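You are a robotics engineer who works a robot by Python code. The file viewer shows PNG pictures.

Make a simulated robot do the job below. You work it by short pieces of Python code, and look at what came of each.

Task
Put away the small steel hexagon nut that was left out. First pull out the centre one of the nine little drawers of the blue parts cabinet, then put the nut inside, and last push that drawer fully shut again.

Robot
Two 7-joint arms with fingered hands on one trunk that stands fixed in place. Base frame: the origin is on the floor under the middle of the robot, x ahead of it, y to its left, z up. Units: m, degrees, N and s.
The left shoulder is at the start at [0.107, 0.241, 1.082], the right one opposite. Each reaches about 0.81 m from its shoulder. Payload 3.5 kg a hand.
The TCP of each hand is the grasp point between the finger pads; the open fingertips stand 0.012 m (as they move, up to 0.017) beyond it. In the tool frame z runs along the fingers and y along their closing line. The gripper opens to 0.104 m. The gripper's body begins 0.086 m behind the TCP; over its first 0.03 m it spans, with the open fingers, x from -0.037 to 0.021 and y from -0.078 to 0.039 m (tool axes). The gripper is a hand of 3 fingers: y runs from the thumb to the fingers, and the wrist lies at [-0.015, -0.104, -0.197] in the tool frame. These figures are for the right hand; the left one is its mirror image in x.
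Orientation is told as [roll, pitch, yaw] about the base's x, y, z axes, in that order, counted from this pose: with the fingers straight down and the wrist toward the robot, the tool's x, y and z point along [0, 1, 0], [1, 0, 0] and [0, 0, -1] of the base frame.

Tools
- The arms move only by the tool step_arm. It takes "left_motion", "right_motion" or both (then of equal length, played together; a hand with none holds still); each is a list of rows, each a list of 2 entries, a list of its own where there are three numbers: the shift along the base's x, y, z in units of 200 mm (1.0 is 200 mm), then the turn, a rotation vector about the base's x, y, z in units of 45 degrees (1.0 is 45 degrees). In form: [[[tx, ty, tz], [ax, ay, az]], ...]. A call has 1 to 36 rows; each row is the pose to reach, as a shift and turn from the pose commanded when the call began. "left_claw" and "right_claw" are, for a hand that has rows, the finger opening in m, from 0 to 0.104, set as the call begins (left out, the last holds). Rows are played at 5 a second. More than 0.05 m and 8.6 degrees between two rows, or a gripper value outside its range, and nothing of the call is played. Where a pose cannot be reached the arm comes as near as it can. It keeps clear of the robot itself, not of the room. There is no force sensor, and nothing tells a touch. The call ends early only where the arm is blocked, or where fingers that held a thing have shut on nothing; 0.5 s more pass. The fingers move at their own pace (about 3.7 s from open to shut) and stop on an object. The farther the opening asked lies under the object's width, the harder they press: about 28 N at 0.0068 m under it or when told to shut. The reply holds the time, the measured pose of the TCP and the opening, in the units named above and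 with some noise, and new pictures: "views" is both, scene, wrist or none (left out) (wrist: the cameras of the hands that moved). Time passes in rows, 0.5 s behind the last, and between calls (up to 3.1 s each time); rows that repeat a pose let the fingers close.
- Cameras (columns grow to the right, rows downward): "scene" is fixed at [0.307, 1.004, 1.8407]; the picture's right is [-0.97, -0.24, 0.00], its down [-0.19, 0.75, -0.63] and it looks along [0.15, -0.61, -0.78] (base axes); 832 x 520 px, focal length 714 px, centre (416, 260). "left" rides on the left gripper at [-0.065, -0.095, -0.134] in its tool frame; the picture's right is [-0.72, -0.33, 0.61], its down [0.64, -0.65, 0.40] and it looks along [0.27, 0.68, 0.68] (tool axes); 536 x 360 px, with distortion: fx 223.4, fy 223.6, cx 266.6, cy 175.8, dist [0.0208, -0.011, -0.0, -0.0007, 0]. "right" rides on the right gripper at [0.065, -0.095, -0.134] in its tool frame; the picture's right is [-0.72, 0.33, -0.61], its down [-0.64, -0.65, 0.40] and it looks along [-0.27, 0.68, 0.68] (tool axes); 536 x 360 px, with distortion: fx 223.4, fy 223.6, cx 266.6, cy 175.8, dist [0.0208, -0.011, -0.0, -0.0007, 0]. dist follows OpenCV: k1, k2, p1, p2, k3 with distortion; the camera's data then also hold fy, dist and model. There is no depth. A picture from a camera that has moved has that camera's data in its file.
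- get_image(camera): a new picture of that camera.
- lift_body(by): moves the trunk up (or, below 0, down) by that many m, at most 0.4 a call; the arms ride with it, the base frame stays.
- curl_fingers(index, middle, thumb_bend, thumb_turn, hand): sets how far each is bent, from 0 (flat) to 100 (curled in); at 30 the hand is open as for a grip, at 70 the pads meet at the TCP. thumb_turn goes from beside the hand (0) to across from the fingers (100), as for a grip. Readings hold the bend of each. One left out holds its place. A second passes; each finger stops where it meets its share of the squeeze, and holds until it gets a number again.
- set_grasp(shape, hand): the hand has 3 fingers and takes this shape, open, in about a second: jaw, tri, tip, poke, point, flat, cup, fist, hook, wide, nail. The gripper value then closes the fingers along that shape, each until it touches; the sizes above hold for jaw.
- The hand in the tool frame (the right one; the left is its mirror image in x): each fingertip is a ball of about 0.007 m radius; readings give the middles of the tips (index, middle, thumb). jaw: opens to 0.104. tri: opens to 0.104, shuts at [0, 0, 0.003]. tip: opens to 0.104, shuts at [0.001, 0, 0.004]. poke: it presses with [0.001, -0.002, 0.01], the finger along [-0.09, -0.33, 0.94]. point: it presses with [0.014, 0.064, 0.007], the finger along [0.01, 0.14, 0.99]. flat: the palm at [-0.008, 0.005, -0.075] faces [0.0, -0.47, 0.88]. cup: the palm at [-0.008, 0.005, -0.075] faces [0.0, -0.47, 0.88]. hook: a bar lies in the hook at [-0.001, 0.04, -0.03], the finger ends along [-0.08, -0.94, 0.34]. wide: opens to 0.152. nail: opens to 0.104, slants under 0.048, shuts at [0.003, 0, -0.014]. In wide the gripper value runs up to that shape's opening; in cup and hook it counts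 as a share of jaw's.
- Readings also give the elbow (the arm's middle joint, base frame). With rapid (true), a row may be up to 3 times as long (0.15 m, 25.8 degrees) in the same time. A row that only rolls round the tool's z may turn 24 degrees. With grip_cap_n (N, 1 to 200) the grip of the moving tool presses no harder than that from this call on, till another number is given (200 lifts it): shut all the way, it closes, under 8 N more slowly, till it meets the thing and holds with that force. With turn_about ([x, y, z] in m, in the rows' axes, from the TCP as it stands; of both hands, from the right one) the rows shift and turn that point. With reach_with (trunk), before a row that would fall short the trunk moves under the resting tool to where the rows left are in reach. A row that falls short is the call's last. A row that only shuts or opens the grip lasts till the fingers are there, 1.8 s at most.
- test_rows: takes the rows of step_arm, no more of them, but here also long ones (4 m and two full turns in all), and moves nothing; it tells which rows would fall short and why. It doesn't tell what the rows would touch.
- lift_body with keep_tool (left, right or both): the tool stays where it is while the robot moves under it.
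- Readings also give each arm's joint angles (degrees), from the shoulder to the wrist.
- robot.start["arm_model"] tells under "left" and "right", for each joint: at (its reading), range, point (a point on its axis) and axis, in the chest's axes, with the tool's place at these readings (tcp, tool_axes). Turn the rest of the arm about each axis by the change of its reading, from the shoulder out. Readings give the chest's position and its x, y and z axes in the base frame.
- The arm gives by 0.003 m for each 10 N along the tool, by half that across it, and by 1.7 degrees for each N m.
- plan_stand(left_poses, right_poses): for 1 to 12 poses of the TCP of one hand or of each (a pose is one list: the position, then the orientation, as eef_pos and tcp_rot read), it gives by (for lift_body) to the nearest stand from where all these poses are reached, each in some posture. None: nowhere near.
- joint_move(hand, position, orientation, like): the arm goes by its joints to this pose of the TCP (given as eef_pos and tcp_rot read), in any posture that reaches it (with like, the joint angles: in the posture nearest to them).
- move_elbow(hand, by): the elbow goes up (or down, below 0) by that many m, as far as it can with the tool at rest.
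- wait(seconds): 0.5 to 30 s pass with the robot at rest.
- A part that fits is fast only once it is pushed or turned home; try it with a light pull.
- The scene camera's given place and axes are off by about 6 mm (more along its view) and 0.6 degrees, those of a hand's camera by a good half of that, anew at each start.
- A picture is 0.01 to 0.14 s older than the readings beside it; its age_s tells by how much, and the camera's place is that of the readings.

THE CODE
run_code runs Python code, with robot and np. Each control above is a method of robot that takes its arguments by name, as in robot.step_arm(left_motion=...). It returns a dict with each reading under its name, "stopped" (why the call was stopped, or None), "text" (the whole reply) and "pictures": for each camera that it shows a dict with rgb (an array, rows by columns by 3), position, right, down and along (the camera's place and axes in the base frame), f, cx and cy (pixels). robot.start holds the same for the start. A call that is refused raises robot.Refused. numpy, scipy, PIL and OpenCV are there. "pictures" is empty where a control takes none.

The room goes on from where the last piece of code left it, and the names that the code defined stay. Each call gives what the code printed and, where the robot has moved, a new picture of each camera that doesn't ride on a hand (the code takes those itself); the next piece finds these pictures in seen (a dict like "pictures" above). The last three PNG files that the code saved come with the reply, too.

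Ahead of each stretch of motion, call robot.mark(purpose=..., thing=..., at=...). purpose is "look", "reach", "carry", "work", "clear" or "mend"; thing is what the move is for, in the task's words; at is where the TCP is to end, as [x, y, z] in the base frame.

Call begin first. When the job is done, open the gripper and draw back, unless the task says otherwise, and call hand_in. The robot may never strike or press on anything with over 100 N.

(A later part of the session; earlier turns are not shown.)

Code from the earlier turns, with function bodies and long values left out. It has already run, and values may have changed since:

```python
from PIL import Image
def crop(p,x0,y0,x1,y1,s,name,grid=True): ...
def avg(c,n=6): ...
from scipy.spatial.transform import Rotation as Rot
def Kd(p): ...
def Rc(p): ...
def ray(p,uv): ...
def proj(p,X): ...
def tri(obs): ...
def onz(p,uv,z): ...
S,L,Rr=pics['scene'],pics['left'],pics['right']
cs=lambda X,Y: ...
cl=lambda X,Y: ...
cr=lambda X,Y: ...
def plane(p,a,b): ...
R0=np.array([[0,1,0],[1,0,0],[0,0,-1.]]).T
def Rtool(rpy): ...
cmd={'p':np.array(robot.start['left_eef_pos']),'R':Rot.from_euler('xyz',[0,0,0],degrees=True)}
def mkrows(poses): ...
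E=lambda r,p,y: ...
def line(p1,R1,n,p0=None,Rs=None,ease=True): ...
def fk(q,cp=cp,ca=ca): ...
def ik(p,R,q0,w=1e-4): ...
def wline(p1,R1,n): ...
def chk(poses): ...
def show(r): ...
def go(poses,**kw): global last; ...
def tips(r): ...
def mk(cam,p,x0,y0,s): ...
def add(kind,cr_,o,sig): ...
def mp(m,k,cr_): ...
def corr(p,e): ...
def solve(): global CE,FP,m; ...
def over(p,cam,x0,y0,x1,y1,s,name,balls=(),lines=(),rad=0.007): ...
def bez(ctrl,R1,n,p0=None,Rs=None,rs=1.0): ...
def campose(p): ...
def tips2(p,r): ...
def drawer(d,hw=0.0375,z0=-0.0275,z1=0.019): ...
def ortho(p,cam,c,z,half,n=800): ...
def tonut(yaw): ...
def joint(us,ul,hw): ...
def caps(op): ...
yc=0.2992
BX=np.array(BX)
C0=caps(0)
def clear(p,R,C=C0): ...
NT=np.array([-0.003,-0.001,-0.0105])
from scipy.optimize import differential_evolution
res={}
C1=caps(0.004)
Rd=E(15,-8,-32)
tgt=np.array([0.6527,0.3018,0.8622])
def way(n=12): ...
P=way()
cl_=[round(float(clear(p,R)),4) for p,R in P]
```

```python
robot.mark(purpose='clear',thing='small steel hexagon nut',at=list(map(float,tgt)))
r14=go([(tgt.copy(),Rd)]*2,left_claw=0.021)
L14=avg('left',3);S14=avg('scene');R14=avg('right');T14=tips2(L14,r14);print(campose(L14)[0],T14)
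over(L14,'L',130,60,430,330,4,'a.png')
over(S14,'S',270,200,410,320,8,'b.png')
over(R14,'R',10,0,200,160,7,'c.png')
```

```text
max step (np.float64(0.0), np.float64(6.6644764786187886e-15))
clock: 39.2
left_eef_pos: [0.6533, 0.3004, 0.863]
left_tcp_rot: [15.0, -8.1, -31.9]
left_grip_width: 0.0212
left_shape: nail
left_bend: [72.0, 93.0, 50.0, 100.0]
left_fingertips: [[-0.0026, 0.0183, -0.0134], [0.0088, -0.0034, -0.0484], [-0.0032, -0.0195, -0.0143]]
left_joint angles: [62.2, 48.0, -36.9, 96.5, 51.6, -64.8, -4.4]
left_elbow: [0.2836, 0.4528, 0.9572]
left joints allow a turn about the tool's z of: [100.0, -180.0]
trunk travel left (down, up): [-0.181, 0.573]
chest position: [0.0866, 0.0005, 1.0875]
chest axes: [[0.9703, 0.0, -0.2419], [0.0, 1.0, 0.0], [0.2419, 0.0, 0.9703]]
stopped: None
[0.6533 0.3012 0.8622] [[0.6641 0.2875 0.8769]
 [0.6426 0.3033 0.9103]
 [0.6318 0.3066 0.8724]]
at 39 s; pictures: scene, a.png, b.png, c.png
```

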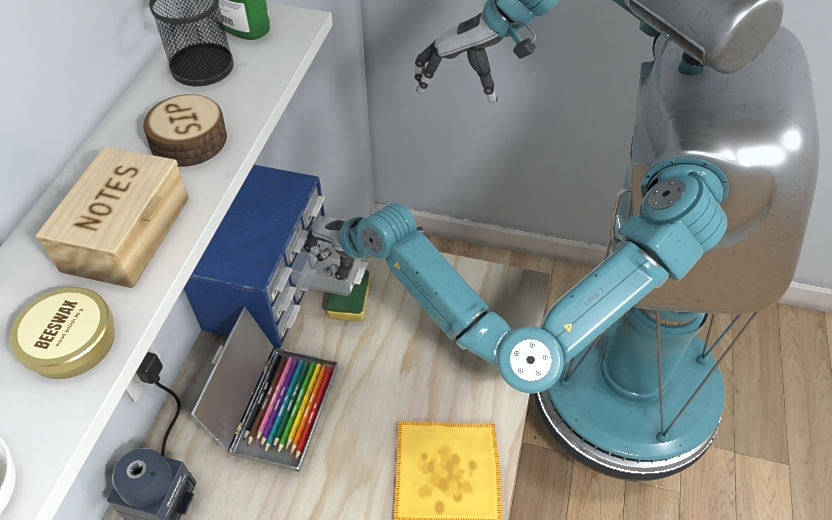

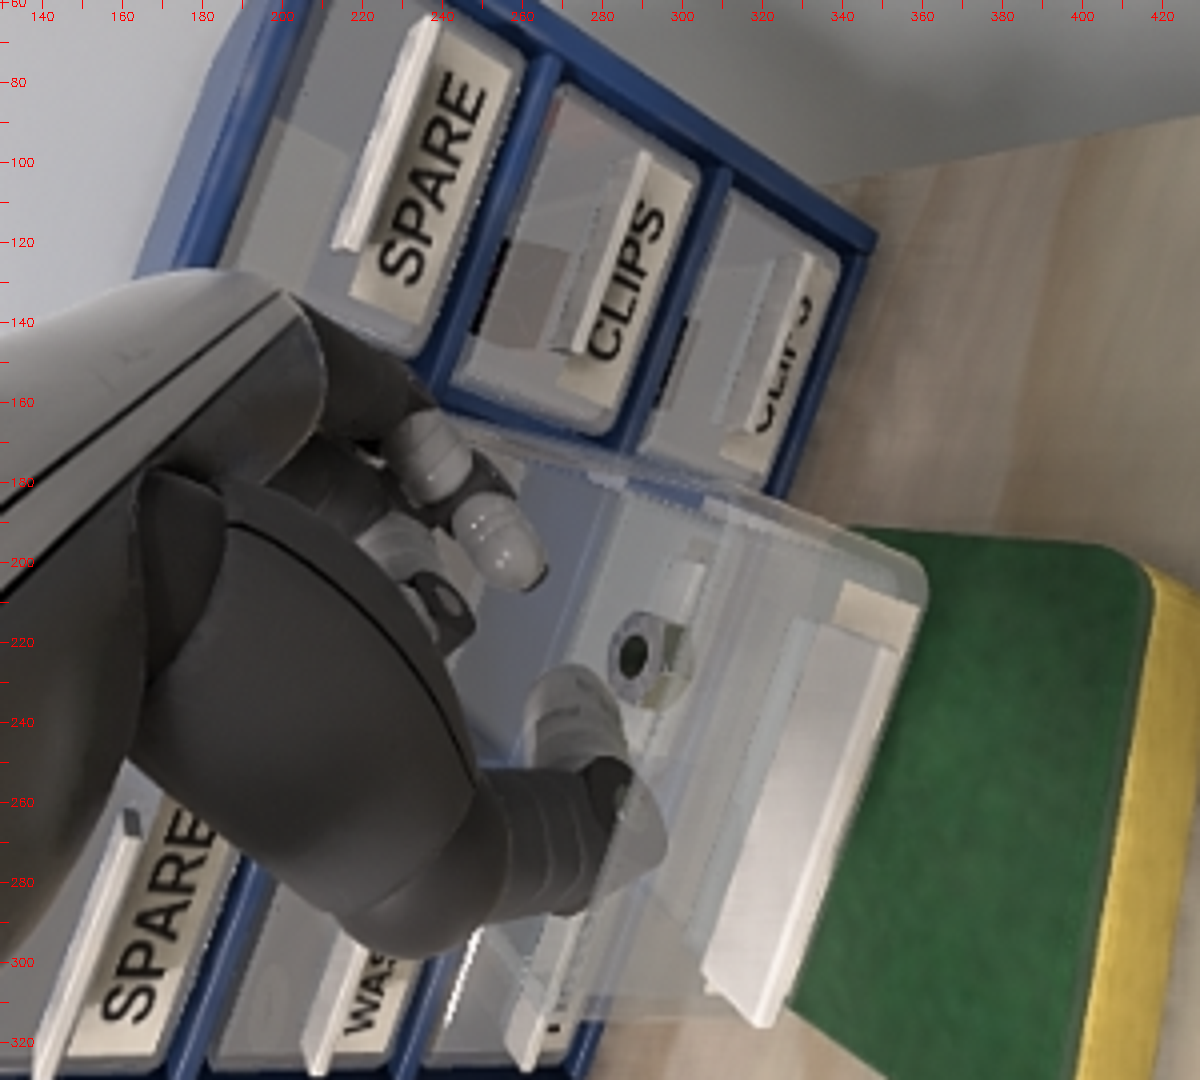

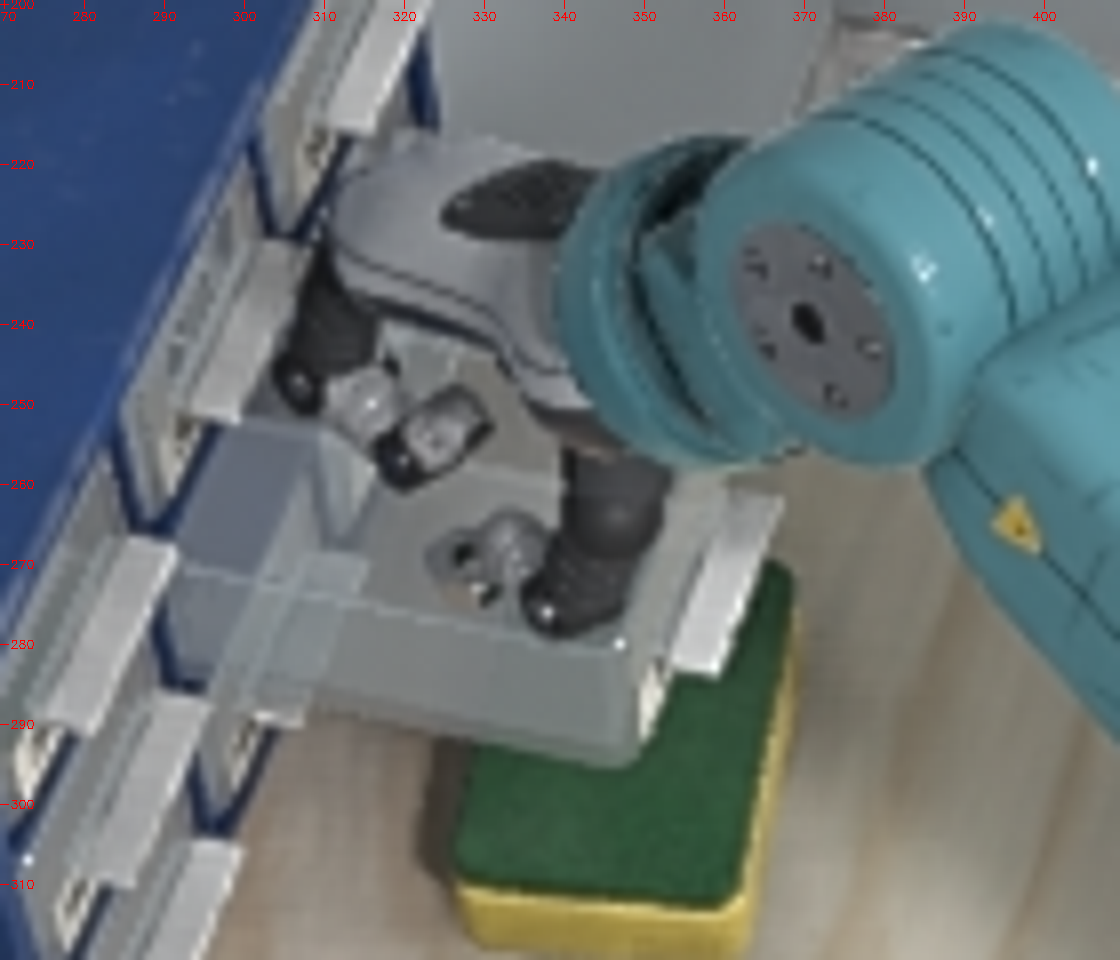

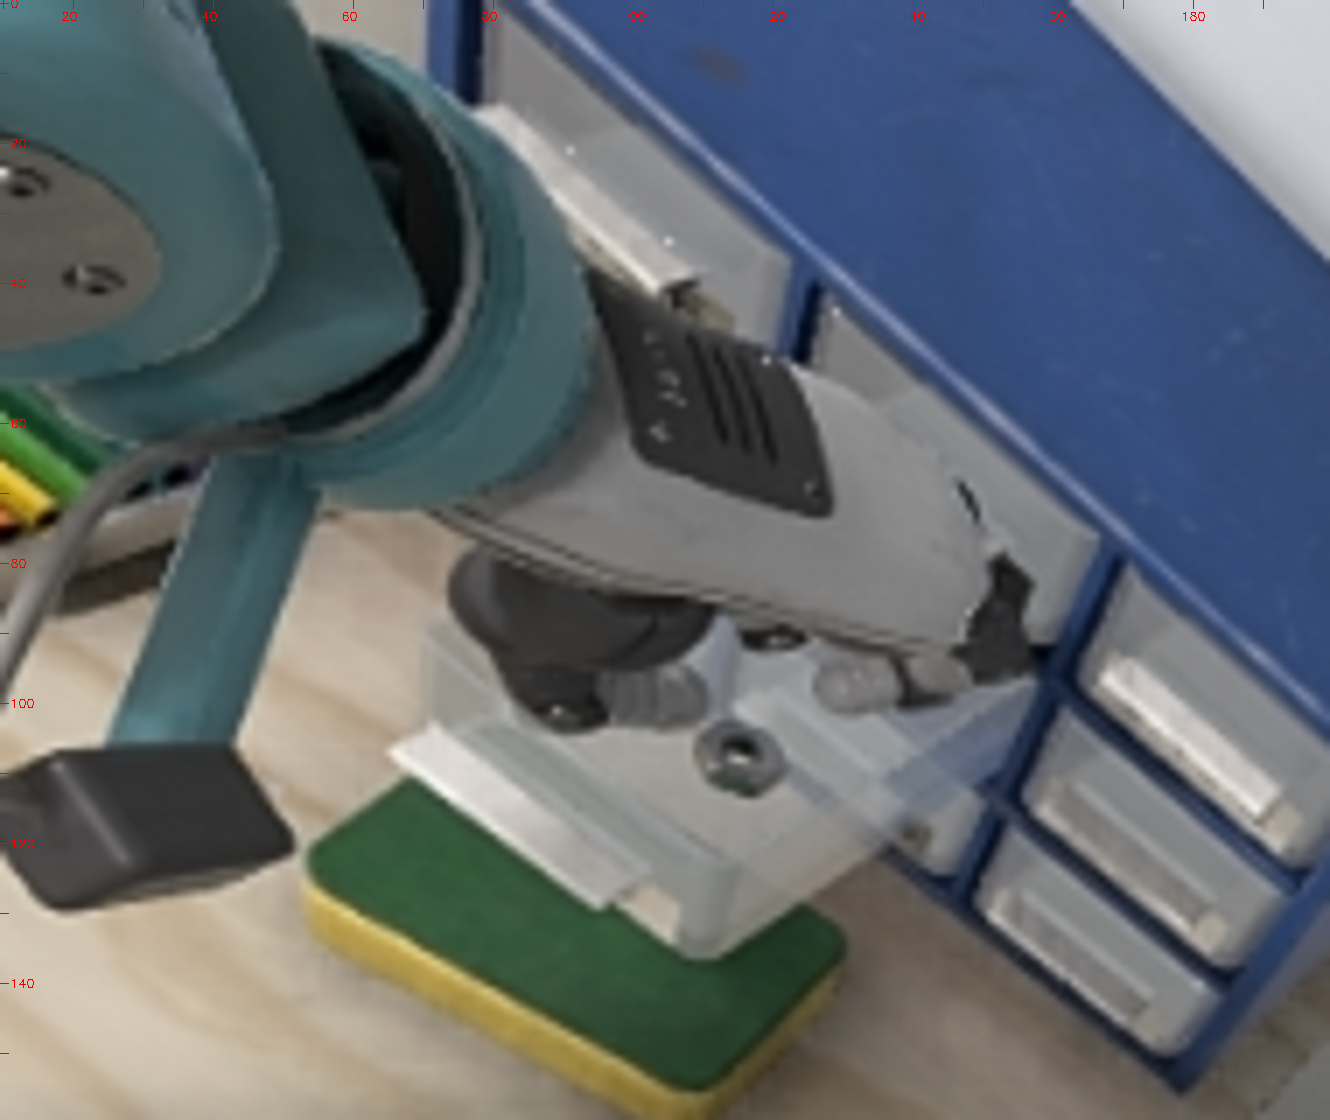

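```python
BX=np.concatenate([BX,[[[0.579,yc-.024,0.866],[0.596,yc+.024,0.871]],[[0.57,0.245,0.779],[0.655,0.355,0.813]]]])
C2=caps(0.0058)
Rq=E(0,-60,0);tq=np.array([0.548,0.2994,0.8708])
pos=bez([[0.644,0.3018,0.89],[0.625,0.30,0.945],[0.535,0.2994,0.93],tq],Rd,18)
ss=lambda t:0.5-0.5*np.cos(np.pi*np.clip(t,0,1))
rv=(Rq*Rd.inv()).as_rotvec()
P=[(p,Rot.from_rotvec(rv*ss(((i+1)/18-0.25)/0.75))*Rd) for i,(p,_) in enumerate(pos)]
cl_=[round(float(clear(p,R,C2)),4) for p,R in P]
print(clear(cmd['p'],Rd,C2),cl_,chk(P),robot.test_rows(left_motion=mkrows(P))['text'])
```

```text
0.001591852647697914 [0.0018, 0.0018, 0.0022, 0.0033, 0.0073, 0.0164, 0.0252, 0.0307, 0.0367, 0.0434, 0.0478, 0.048, 0.0473, 0.0437, 0.0392, 0.0357, 0.0335, 0.0328] (np.float64(0.014431367717156432), np.float64(6.6646928108630545)) every row is in reach
left fingertips at the last pose, as now bent (base frame): [[0.546, 0.296, 0.893], [0.505, 0.308, 0.893], [0.525, 0.296, 0.862]]
at 39 s; pictures: scene
```

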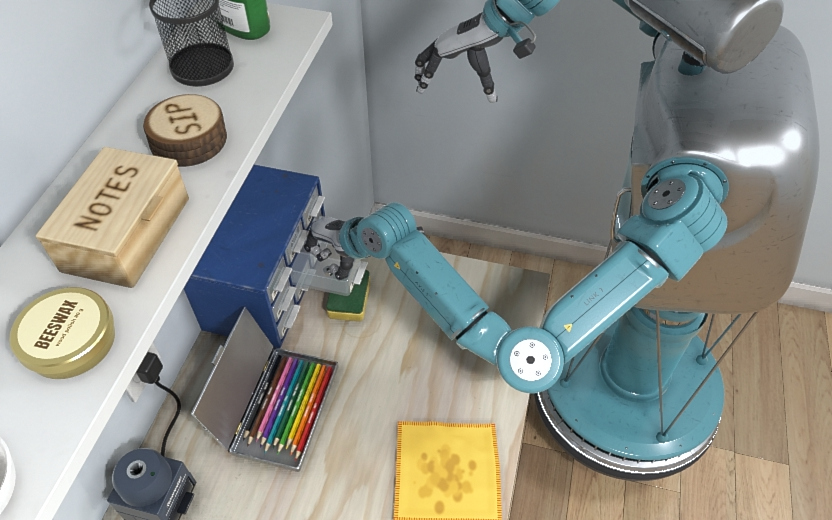

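```python
robot.mark(purpose='reach',thing='centre drawer of the blue parts cabinet',at=list(map(float,tq)))
r15=go(P)
if r15['stopped'] is None:
    r15=robot.set_grasp(shape='poke',hand='left');show(r15)
L15=avg('left',3);S15=avg('scene');R15=avg('right');T15=tips2(L15,r15);print(campose(L15)[0],T15)
DR=drawer(0.102,hw=0.037,z1=0.015)
over(L15,'L',200,140,400,310,6,'a.png',T15,DR)
over(S15,'S',280,210,440,330,8,'b.png',T15,DR)
over(R15,'R',0,20,200,180,7,'c.png',T15)
```

```text
max step (np.float64(0.014431367717156432), np.float64(6.6646928108630545))
clock: 43.2
left_eef_pos: [0.5466, 0.3005, 0.872]
left_tcp_rot: [0.2, -60.1, -0.2]
left_grip_width: 0.0212
left_shape: nail
left_bend: [72.0, 93.0, 50.0, 100.0]
left_fingertips: [[-0.0026, 0.0183, -0.0134], [0.0087, -0.0042, -0.047], [-0.0032, -0.0195, -0.0143]]
left_joint angles: [-2.2, 24.3, 2.5, 128.0, -23.4, -18.2, 45.7]
left_elbow: [0.0603, 0.3642, 0.8108]
left joints allow a turn about the tool's z of: [70.0, -30.0]
trunk travel left (down, up): [-0.181, 0.573]
chest position: [0.0865, 0.0005, 1.0878]
chest axes: [[0.9704, 0.0, -0.2416], [0.0, 1.0, 0.0], [0.2416, 0.0, 0.9704]]
stopped: None
stopped None
clock 44.8
left_eef_pos [0.5467, 0.3004, 0.8723]
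left_tcp_rot [0.2, -60.1, -0.2]
left_grip_width 0.0002
left_shape poke
left_bend [72.0, 91.0, 100.0, 87.0]
left_fingertips [[-0.0031, -0.0044, 0.0012], [0.0086, -0.0043, -0.0455], [-0.0154, 0.0036, -0.0361]]
left_joint angles [-2.2, 24.4, 2.5, 128.0, -23.4, -18.2, 45.6]
left_elbow [0.0603, 0.3642, 0.8108]
chest position [0.0865, 0.0005, 1.0878]
[0.547  0.2993 0.87  ] [[0.5458 0.2962 0.8655]
 [0.5054 0.3078 0.8889]
 [0.5175 0.2838 0.8911]]
at 45 s; pictures: scene, a.png, b.png, c.png
```

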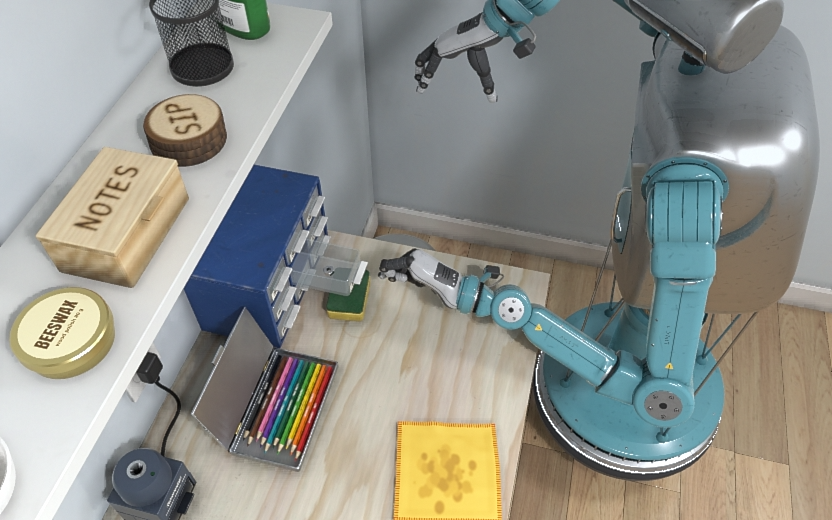

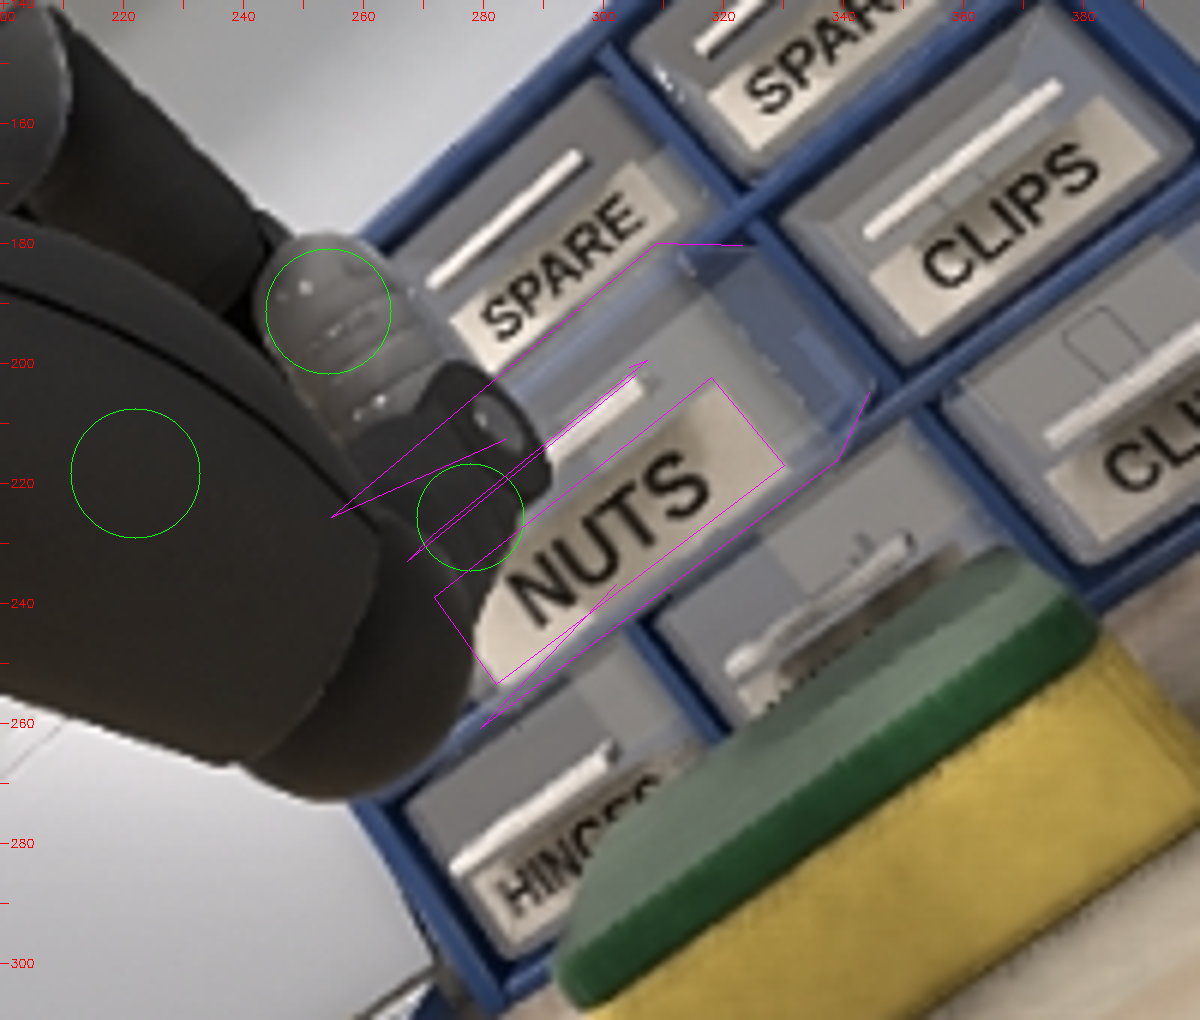

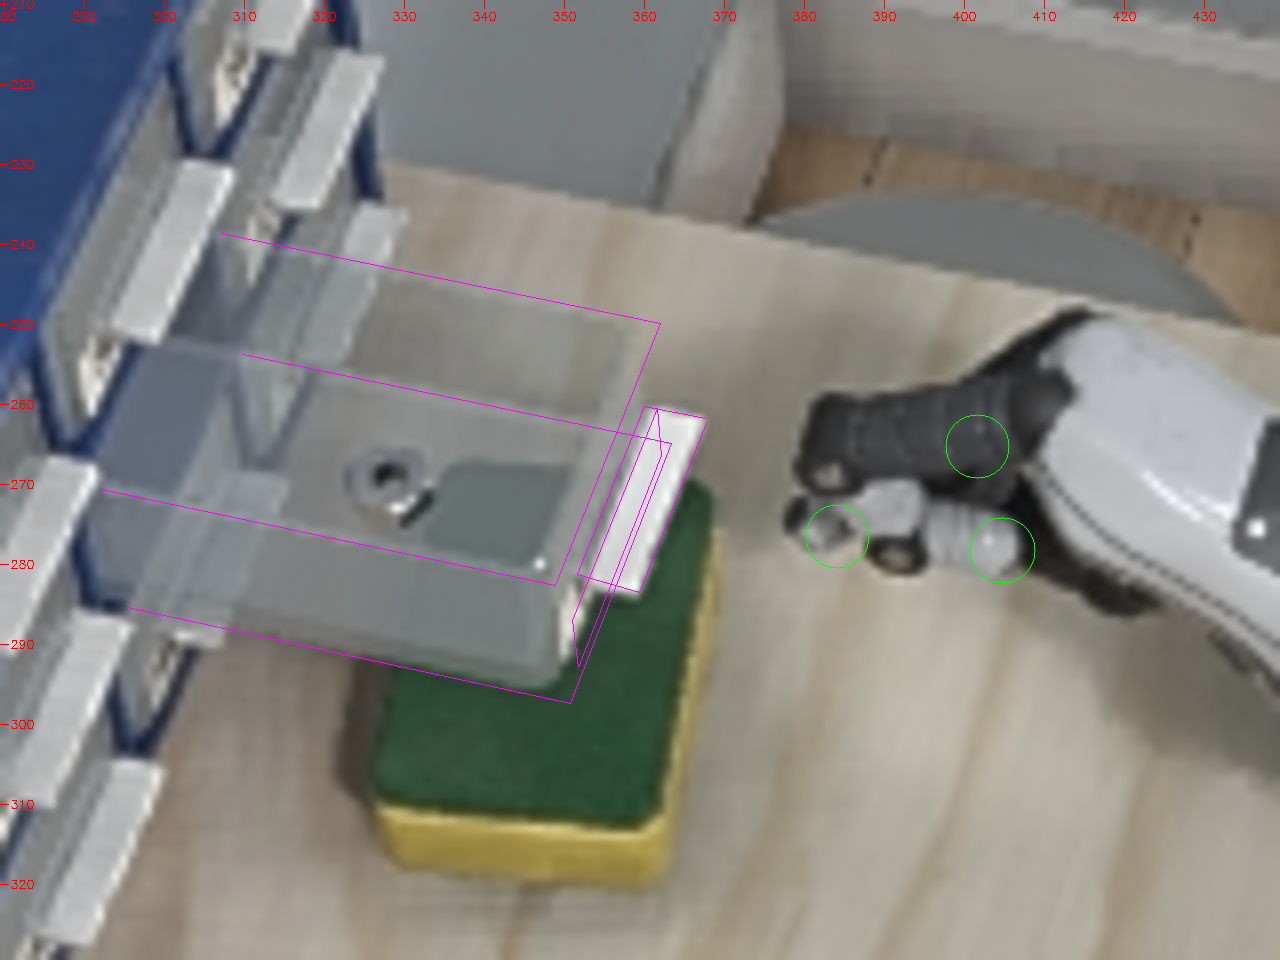

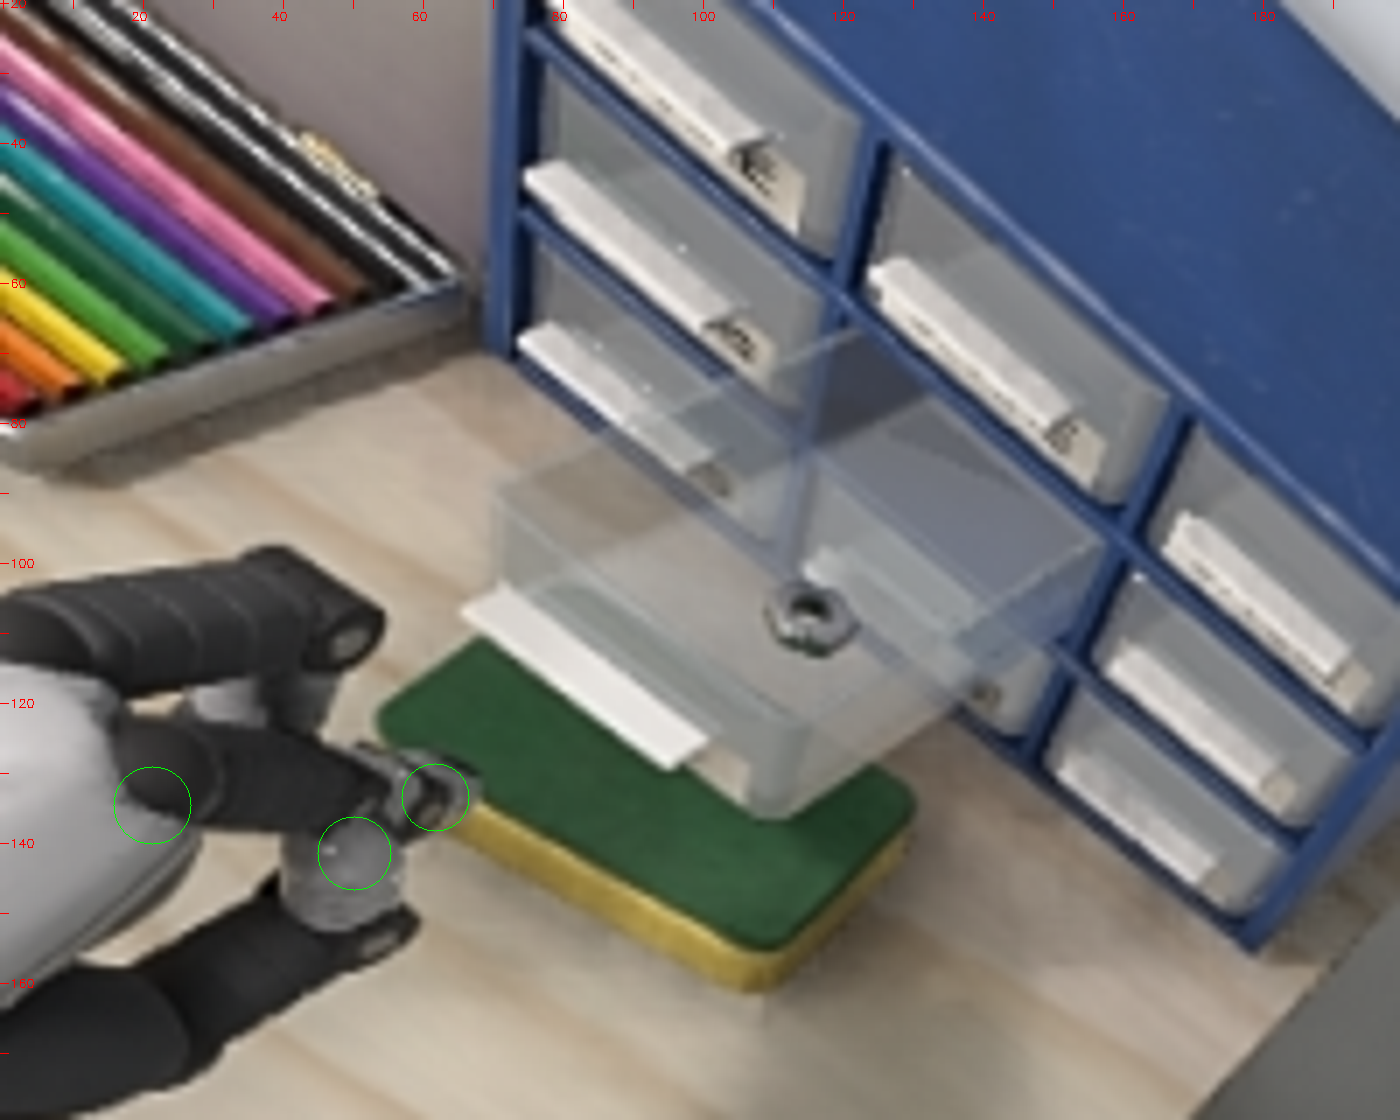

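```python
q=np.array(r15['left_joint angles'])
def tabdist(X): 
    X=np.atleast_2d(X);return np.hypot(np.maximum(0.264-X[:,0],0),np.maximum(X[:,2]-0.779,0))
for x in [0.548,0.58,0.61,0.64,0.675]:
    q,e=ik(np.array([x,0.3015,0.8735]),Rq,q,w=2e-3);_,_,pt,ax=fk(q)
    fa=np.linspace(pt[4]+ax[4]*0.06,pt[5],20)
    print(np.round(q),'elbow',pt[3],'j5',pt[4],'wr',pt[5],'elbow dist',tabdist(pt[3]),'forearm dist',tabdist(fa).min())
crop(S15,440,240,720,450,5,'a.png')
_,_,pt,ax=fk(np.array(r15['left_joint angles']));print(proj(corr(S15,CE['S']),pt),(pt-S15['position'])@S15['along'])
```

```text
[ -2.  25.   3. 128. -23. -19.  46.] elbow [0.0592 0.3703 0.812 ] j5 [0.1521 0.3601 0.8179] wr [0.3249 0.3166 0.8816] elbow dist [0.2074] forearm dist 0.07526918680703502
[  5.  26.  -0. 123. -22. -19.  46.] elbow [0.0923 0.3723 0.8092] j5 [0.1851 0.3616 0.8161] wr [0.3568 0.3166 0.8816] elbow dist [0.1744] forearm dist 0.0629509559366697
[ 11.  26.  -3. 117. -21. -19.  45.] elbow [0.1222 0.3717 0.809 ] j5 [0.215  0.3613 0.816 ] wr [0.3868 0.3166 0.8817] elbow dist [0.1449] forearm dist 0.05208158600084366
[ 17.  25.  -5. 111. -21. -19.  45.] elbow [0.1511 0.369  0.8109] j5 [0.2441 0.3595 0.8173] wr [0.4168 0.3166 0.8817] elbow dist [0.1173] forearm dist 0.0428025350000198
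[ 24.  24.  -7. 103. -21. -17.  45.] elbow [0.1839 0.3634 0.8157] j5 [0.2771 0.3558 0.8204] wr [0.4518 0.3166 0.8817] elbow dist [0.0881] forearm dist 0.03518427207217299
[[683.4172 185.4074]
 [682.1947 217.599 ]
 [681.8881 274.1101]
 [662.398  391.3831]
 [605.7064 371.883 ]
 [509.8194 307.6722]
 [477.5947 298.4984]] [1.0654 1.0244 1.0596 1.151  1.1671 1.1705 1.1735]
at 45 s; pictures: a.png
```

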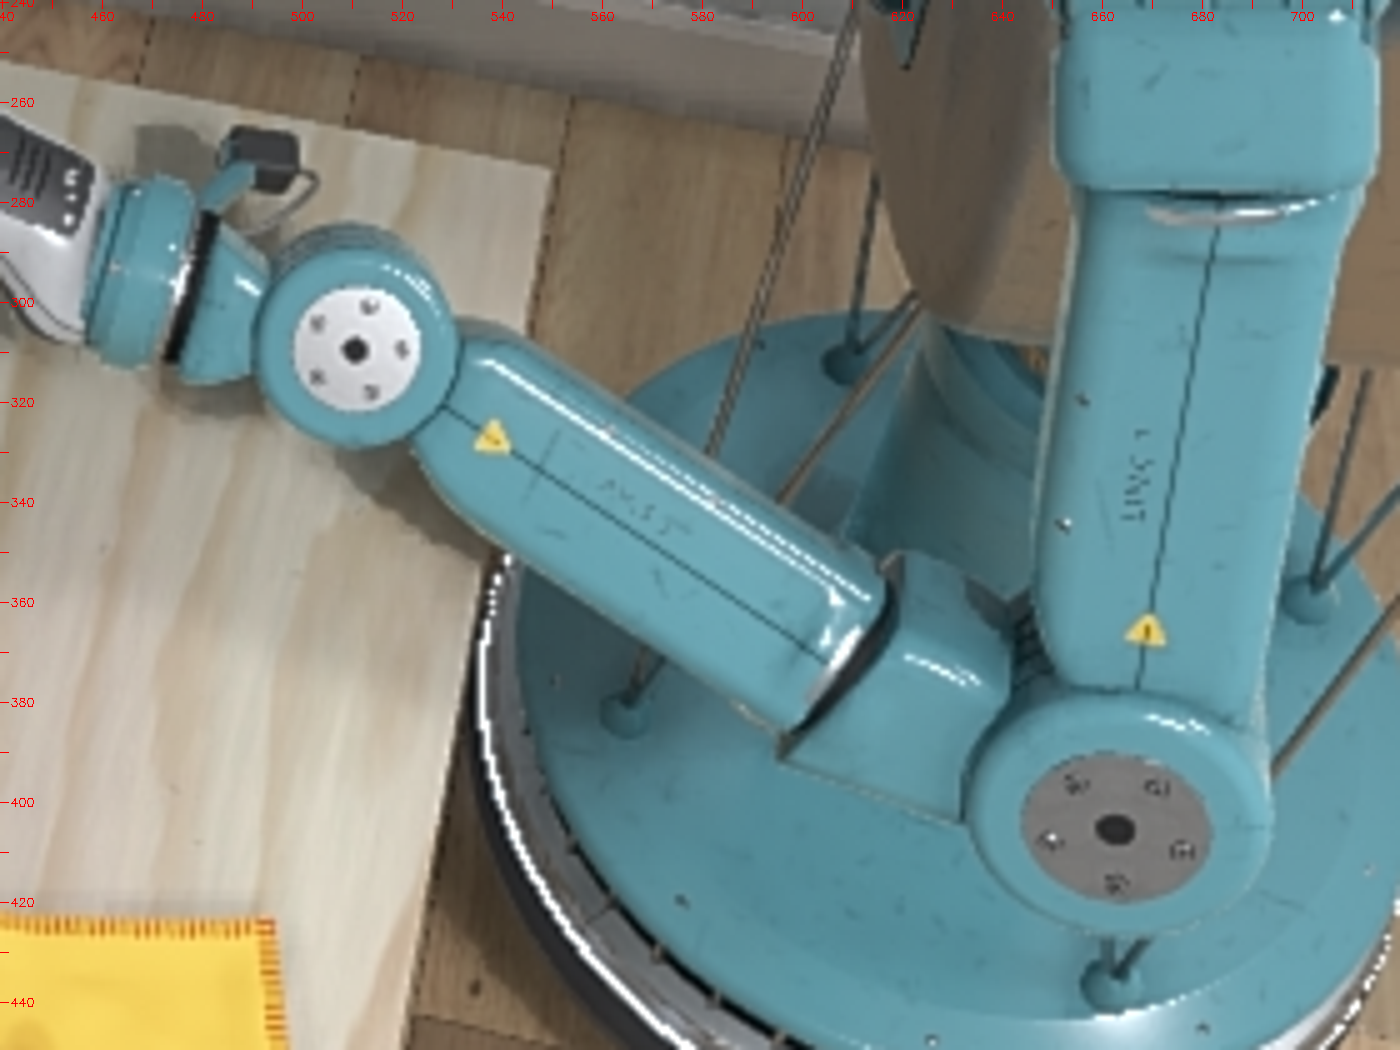

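```python
robot.mark(purpose='reach',thing='centre drawer of the blue parts cabinet',at=list(map(float,tq)))
r16=robot.move_elbow(hand='left',by=0.09);show(r16)
L16=avg('left',3);T16=tips2(L16,r16);print(campose(L16)[0],T16)
q=np.array(r16['left_joint angles'])
for x in [0.548,0.58,0.61,0.64,0.675]:
    q,e=ik(np.array([x,0.3015,0.8735]),Rq,q,w=2e-3);_,_,pt,ax=fk(q)
    print(np.round(q),'elbow',pt[3],'forearm dist',tabdist(np.linspace(pt[4]+ax[4]*0.06,pt[5],20)).min())
S16=avg('scene')
over(S16,'S',345,245,425,300,16,'a.png',T16,DR)
```

```text
stopped None
clock 46.2
left_eef_pos [0.5464, 0.3005, 0.8724]
left_tcp_rot [0.1, -60.1, -0.1]
left_grip_width 0.0002
left_shape poke
left_bend [71.0, 93.0, 100.0, 100.0]
left_fingertips [[-0.0023, -0.0002, 0.003], [0.0089, -0.0041, -0.0469], [-0.0057, -0.0031, -0.0411]]
left_joint angles [3.5, 54.7, -19.2, 128.3, -56.0, -41.4, 97.2]
left_elbow [0.1008, 0.4803, 0.8973]
chest position [0.0875, -0.0002, 1.0856]
[0.5468 0.2994 0.87  ] [[0.5493 0.2971 0.8683]
 [0.5041 0.3082 0.8898]
 [0.5096 0.2936 0.8878]]
[  4.  55. -19. 128. -55. -41.  97.] elbow [0.1009 0.4834 0.8996] forearm dist 0.10199050639278717
[ 12.  52. -22. 123. -52. -39.  95.] elbow [0.1255 0.4742 0.8888] forearm dist 0.09712329335912694
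[ 19.  50. -25. 117. -50. -36.  93.] elbow [0.1491 0.4644 0.8812] forearm dist 0.09139323232470004
[ 25.  47. -27. 111. -48. -33.  91.] elbow [0.1728 0.4536 0.876 ] forearm dist 0.0854725182650957
[ 32.  44. -29. 103. -47. -30.  90.] elbow [0.2004 0.4393 0.8725] forearm dist 0.07966663028515365
at 46 s; pictures: scene, a.png
```

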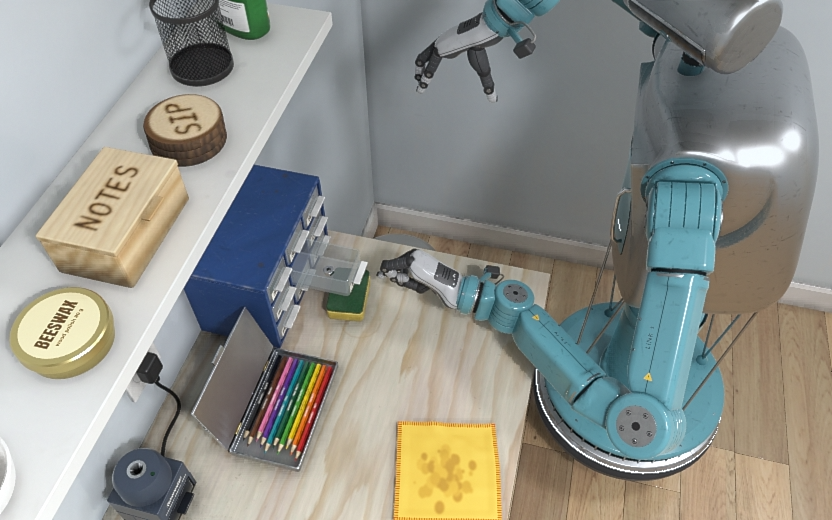

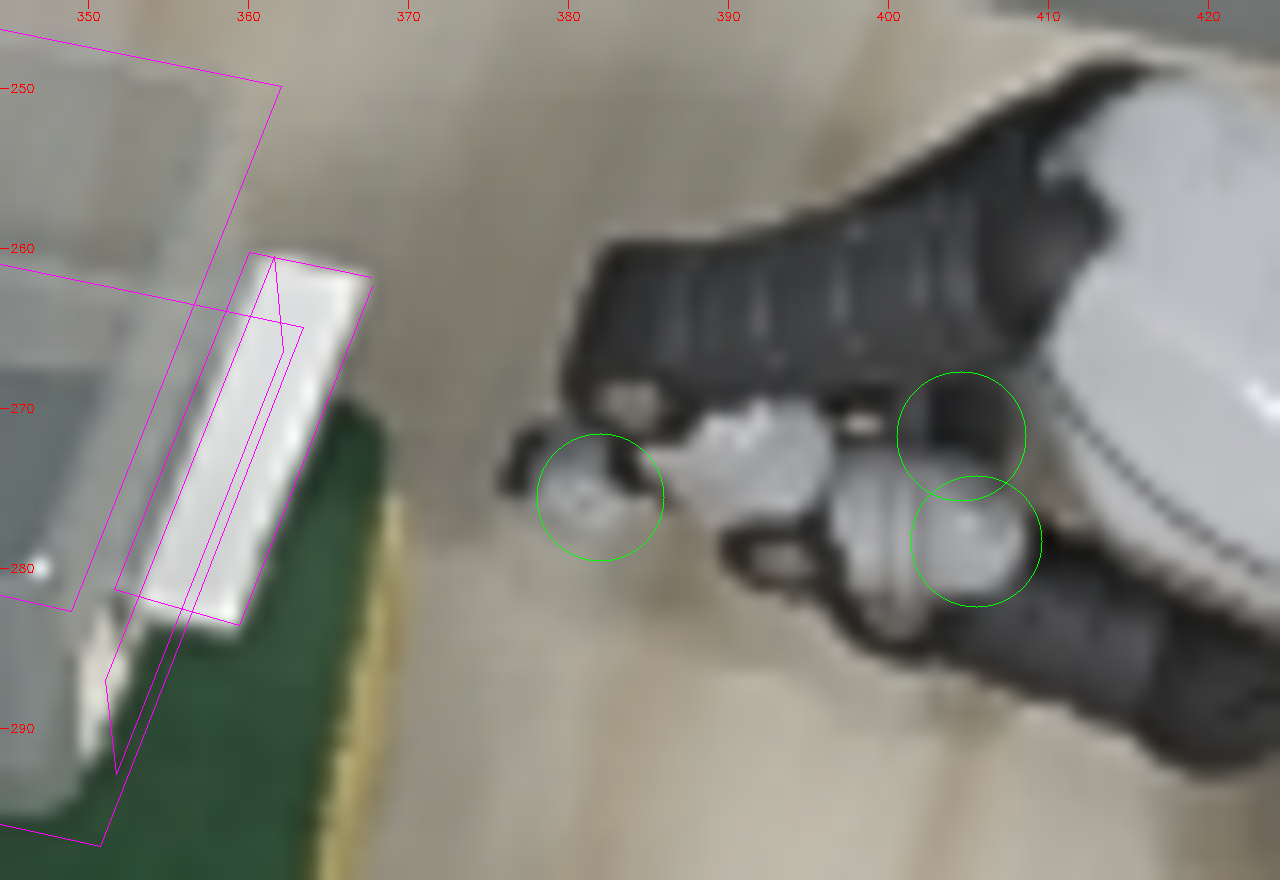

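```python
tp=np.array([0.672,0.3012,0.8703])
robot.mark(purpose='work',thing='centre drawer of the blue parts cabinet',at=list(map(float,tp)))
P=line(tp,Rq,20)
P=[(np.array([p[0],*(cmd['p'][1:]+(tp-cmd['p'])[1:]*min(1,(i+1)/4))]),R) for i,(p,R) in enumerate(P)]
r17=go(P)
L17=avg('left',4);S17=avg('scene',10);R17=avg('right');T17=tips2(L17,r17);print(campose(L17)[0],T17)
labs=[[mp(m,k,cr_) for k in ['lTL','lTR','lBR','lBL','lTL']] for cr_ in [(0,0),(-1,0),(0,1),(-1,1)]]
over(L17,'L',200,110,420,310,5,'a.png',T17,labs)
crop(S17,275,220,345,300,11,'t1.png');crop(S,275,220,345,300,11,'t2.png')
Image.fromarray(np.hstack([np.array(Image.open(f)) for f in ['t1.png','t2.png']])).save('b.png')
crop(R17,95,50,175,135,10,'t1.png');crop(Rr,95,50,175,135,10,'t2.png')
Image.fromarray(np.hstack([np.array(Image.open(f)) for f in ['t1.png','t2.png']])).save('c.png')
import os;os.remove('t1.png');os.remove('t2.png')
```

```text
max step (np.float64(0.009698936832494343), np.float64(6.365972111333171e-15))
clock: 50.4
left_eef_pos: [0.6722, 0.3019, 0.8693]
left_tcp_rot: [0.3, -59.9, -0.1]
left_grip_width: 0.0002
left_shape: poke
left_bend: [74.0, 93.0, 100.0, 100.0]
left_fingertips: [[-0.0021, -0.0059, 0.0001], [0.0089, -0.0041, -0.0469], [-0.0057, -0.0031, -0.0411]]
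left_joint angles: [30.3, 43.1, -27.9, 103.5, -48.0, -29.5, 90.0]
left_elbow: [0.1975, 0.4382, 0.8688]
left joints allow a turn about the tool's z of: [290.0, -310.0]
trunk travel left (down, up): [-0.181, 0.573]
chest position: [0.087, 0.0, 1.0876]
chest axes: [[0.9702, 0.0, -0.2423], [0.0, 1.0, 0.0], [0.2423, 0.0, 0.9702]]
stopped: None
[0.6706 0.3006 0.869 ] [[0.6678 0.2985 0.8639]
 [0.6279 0.3095 0.8889]
 [0.6335 0.2949 0.8869]]
at 50 s; pictures: scene, a.png, b.png, c.png
```

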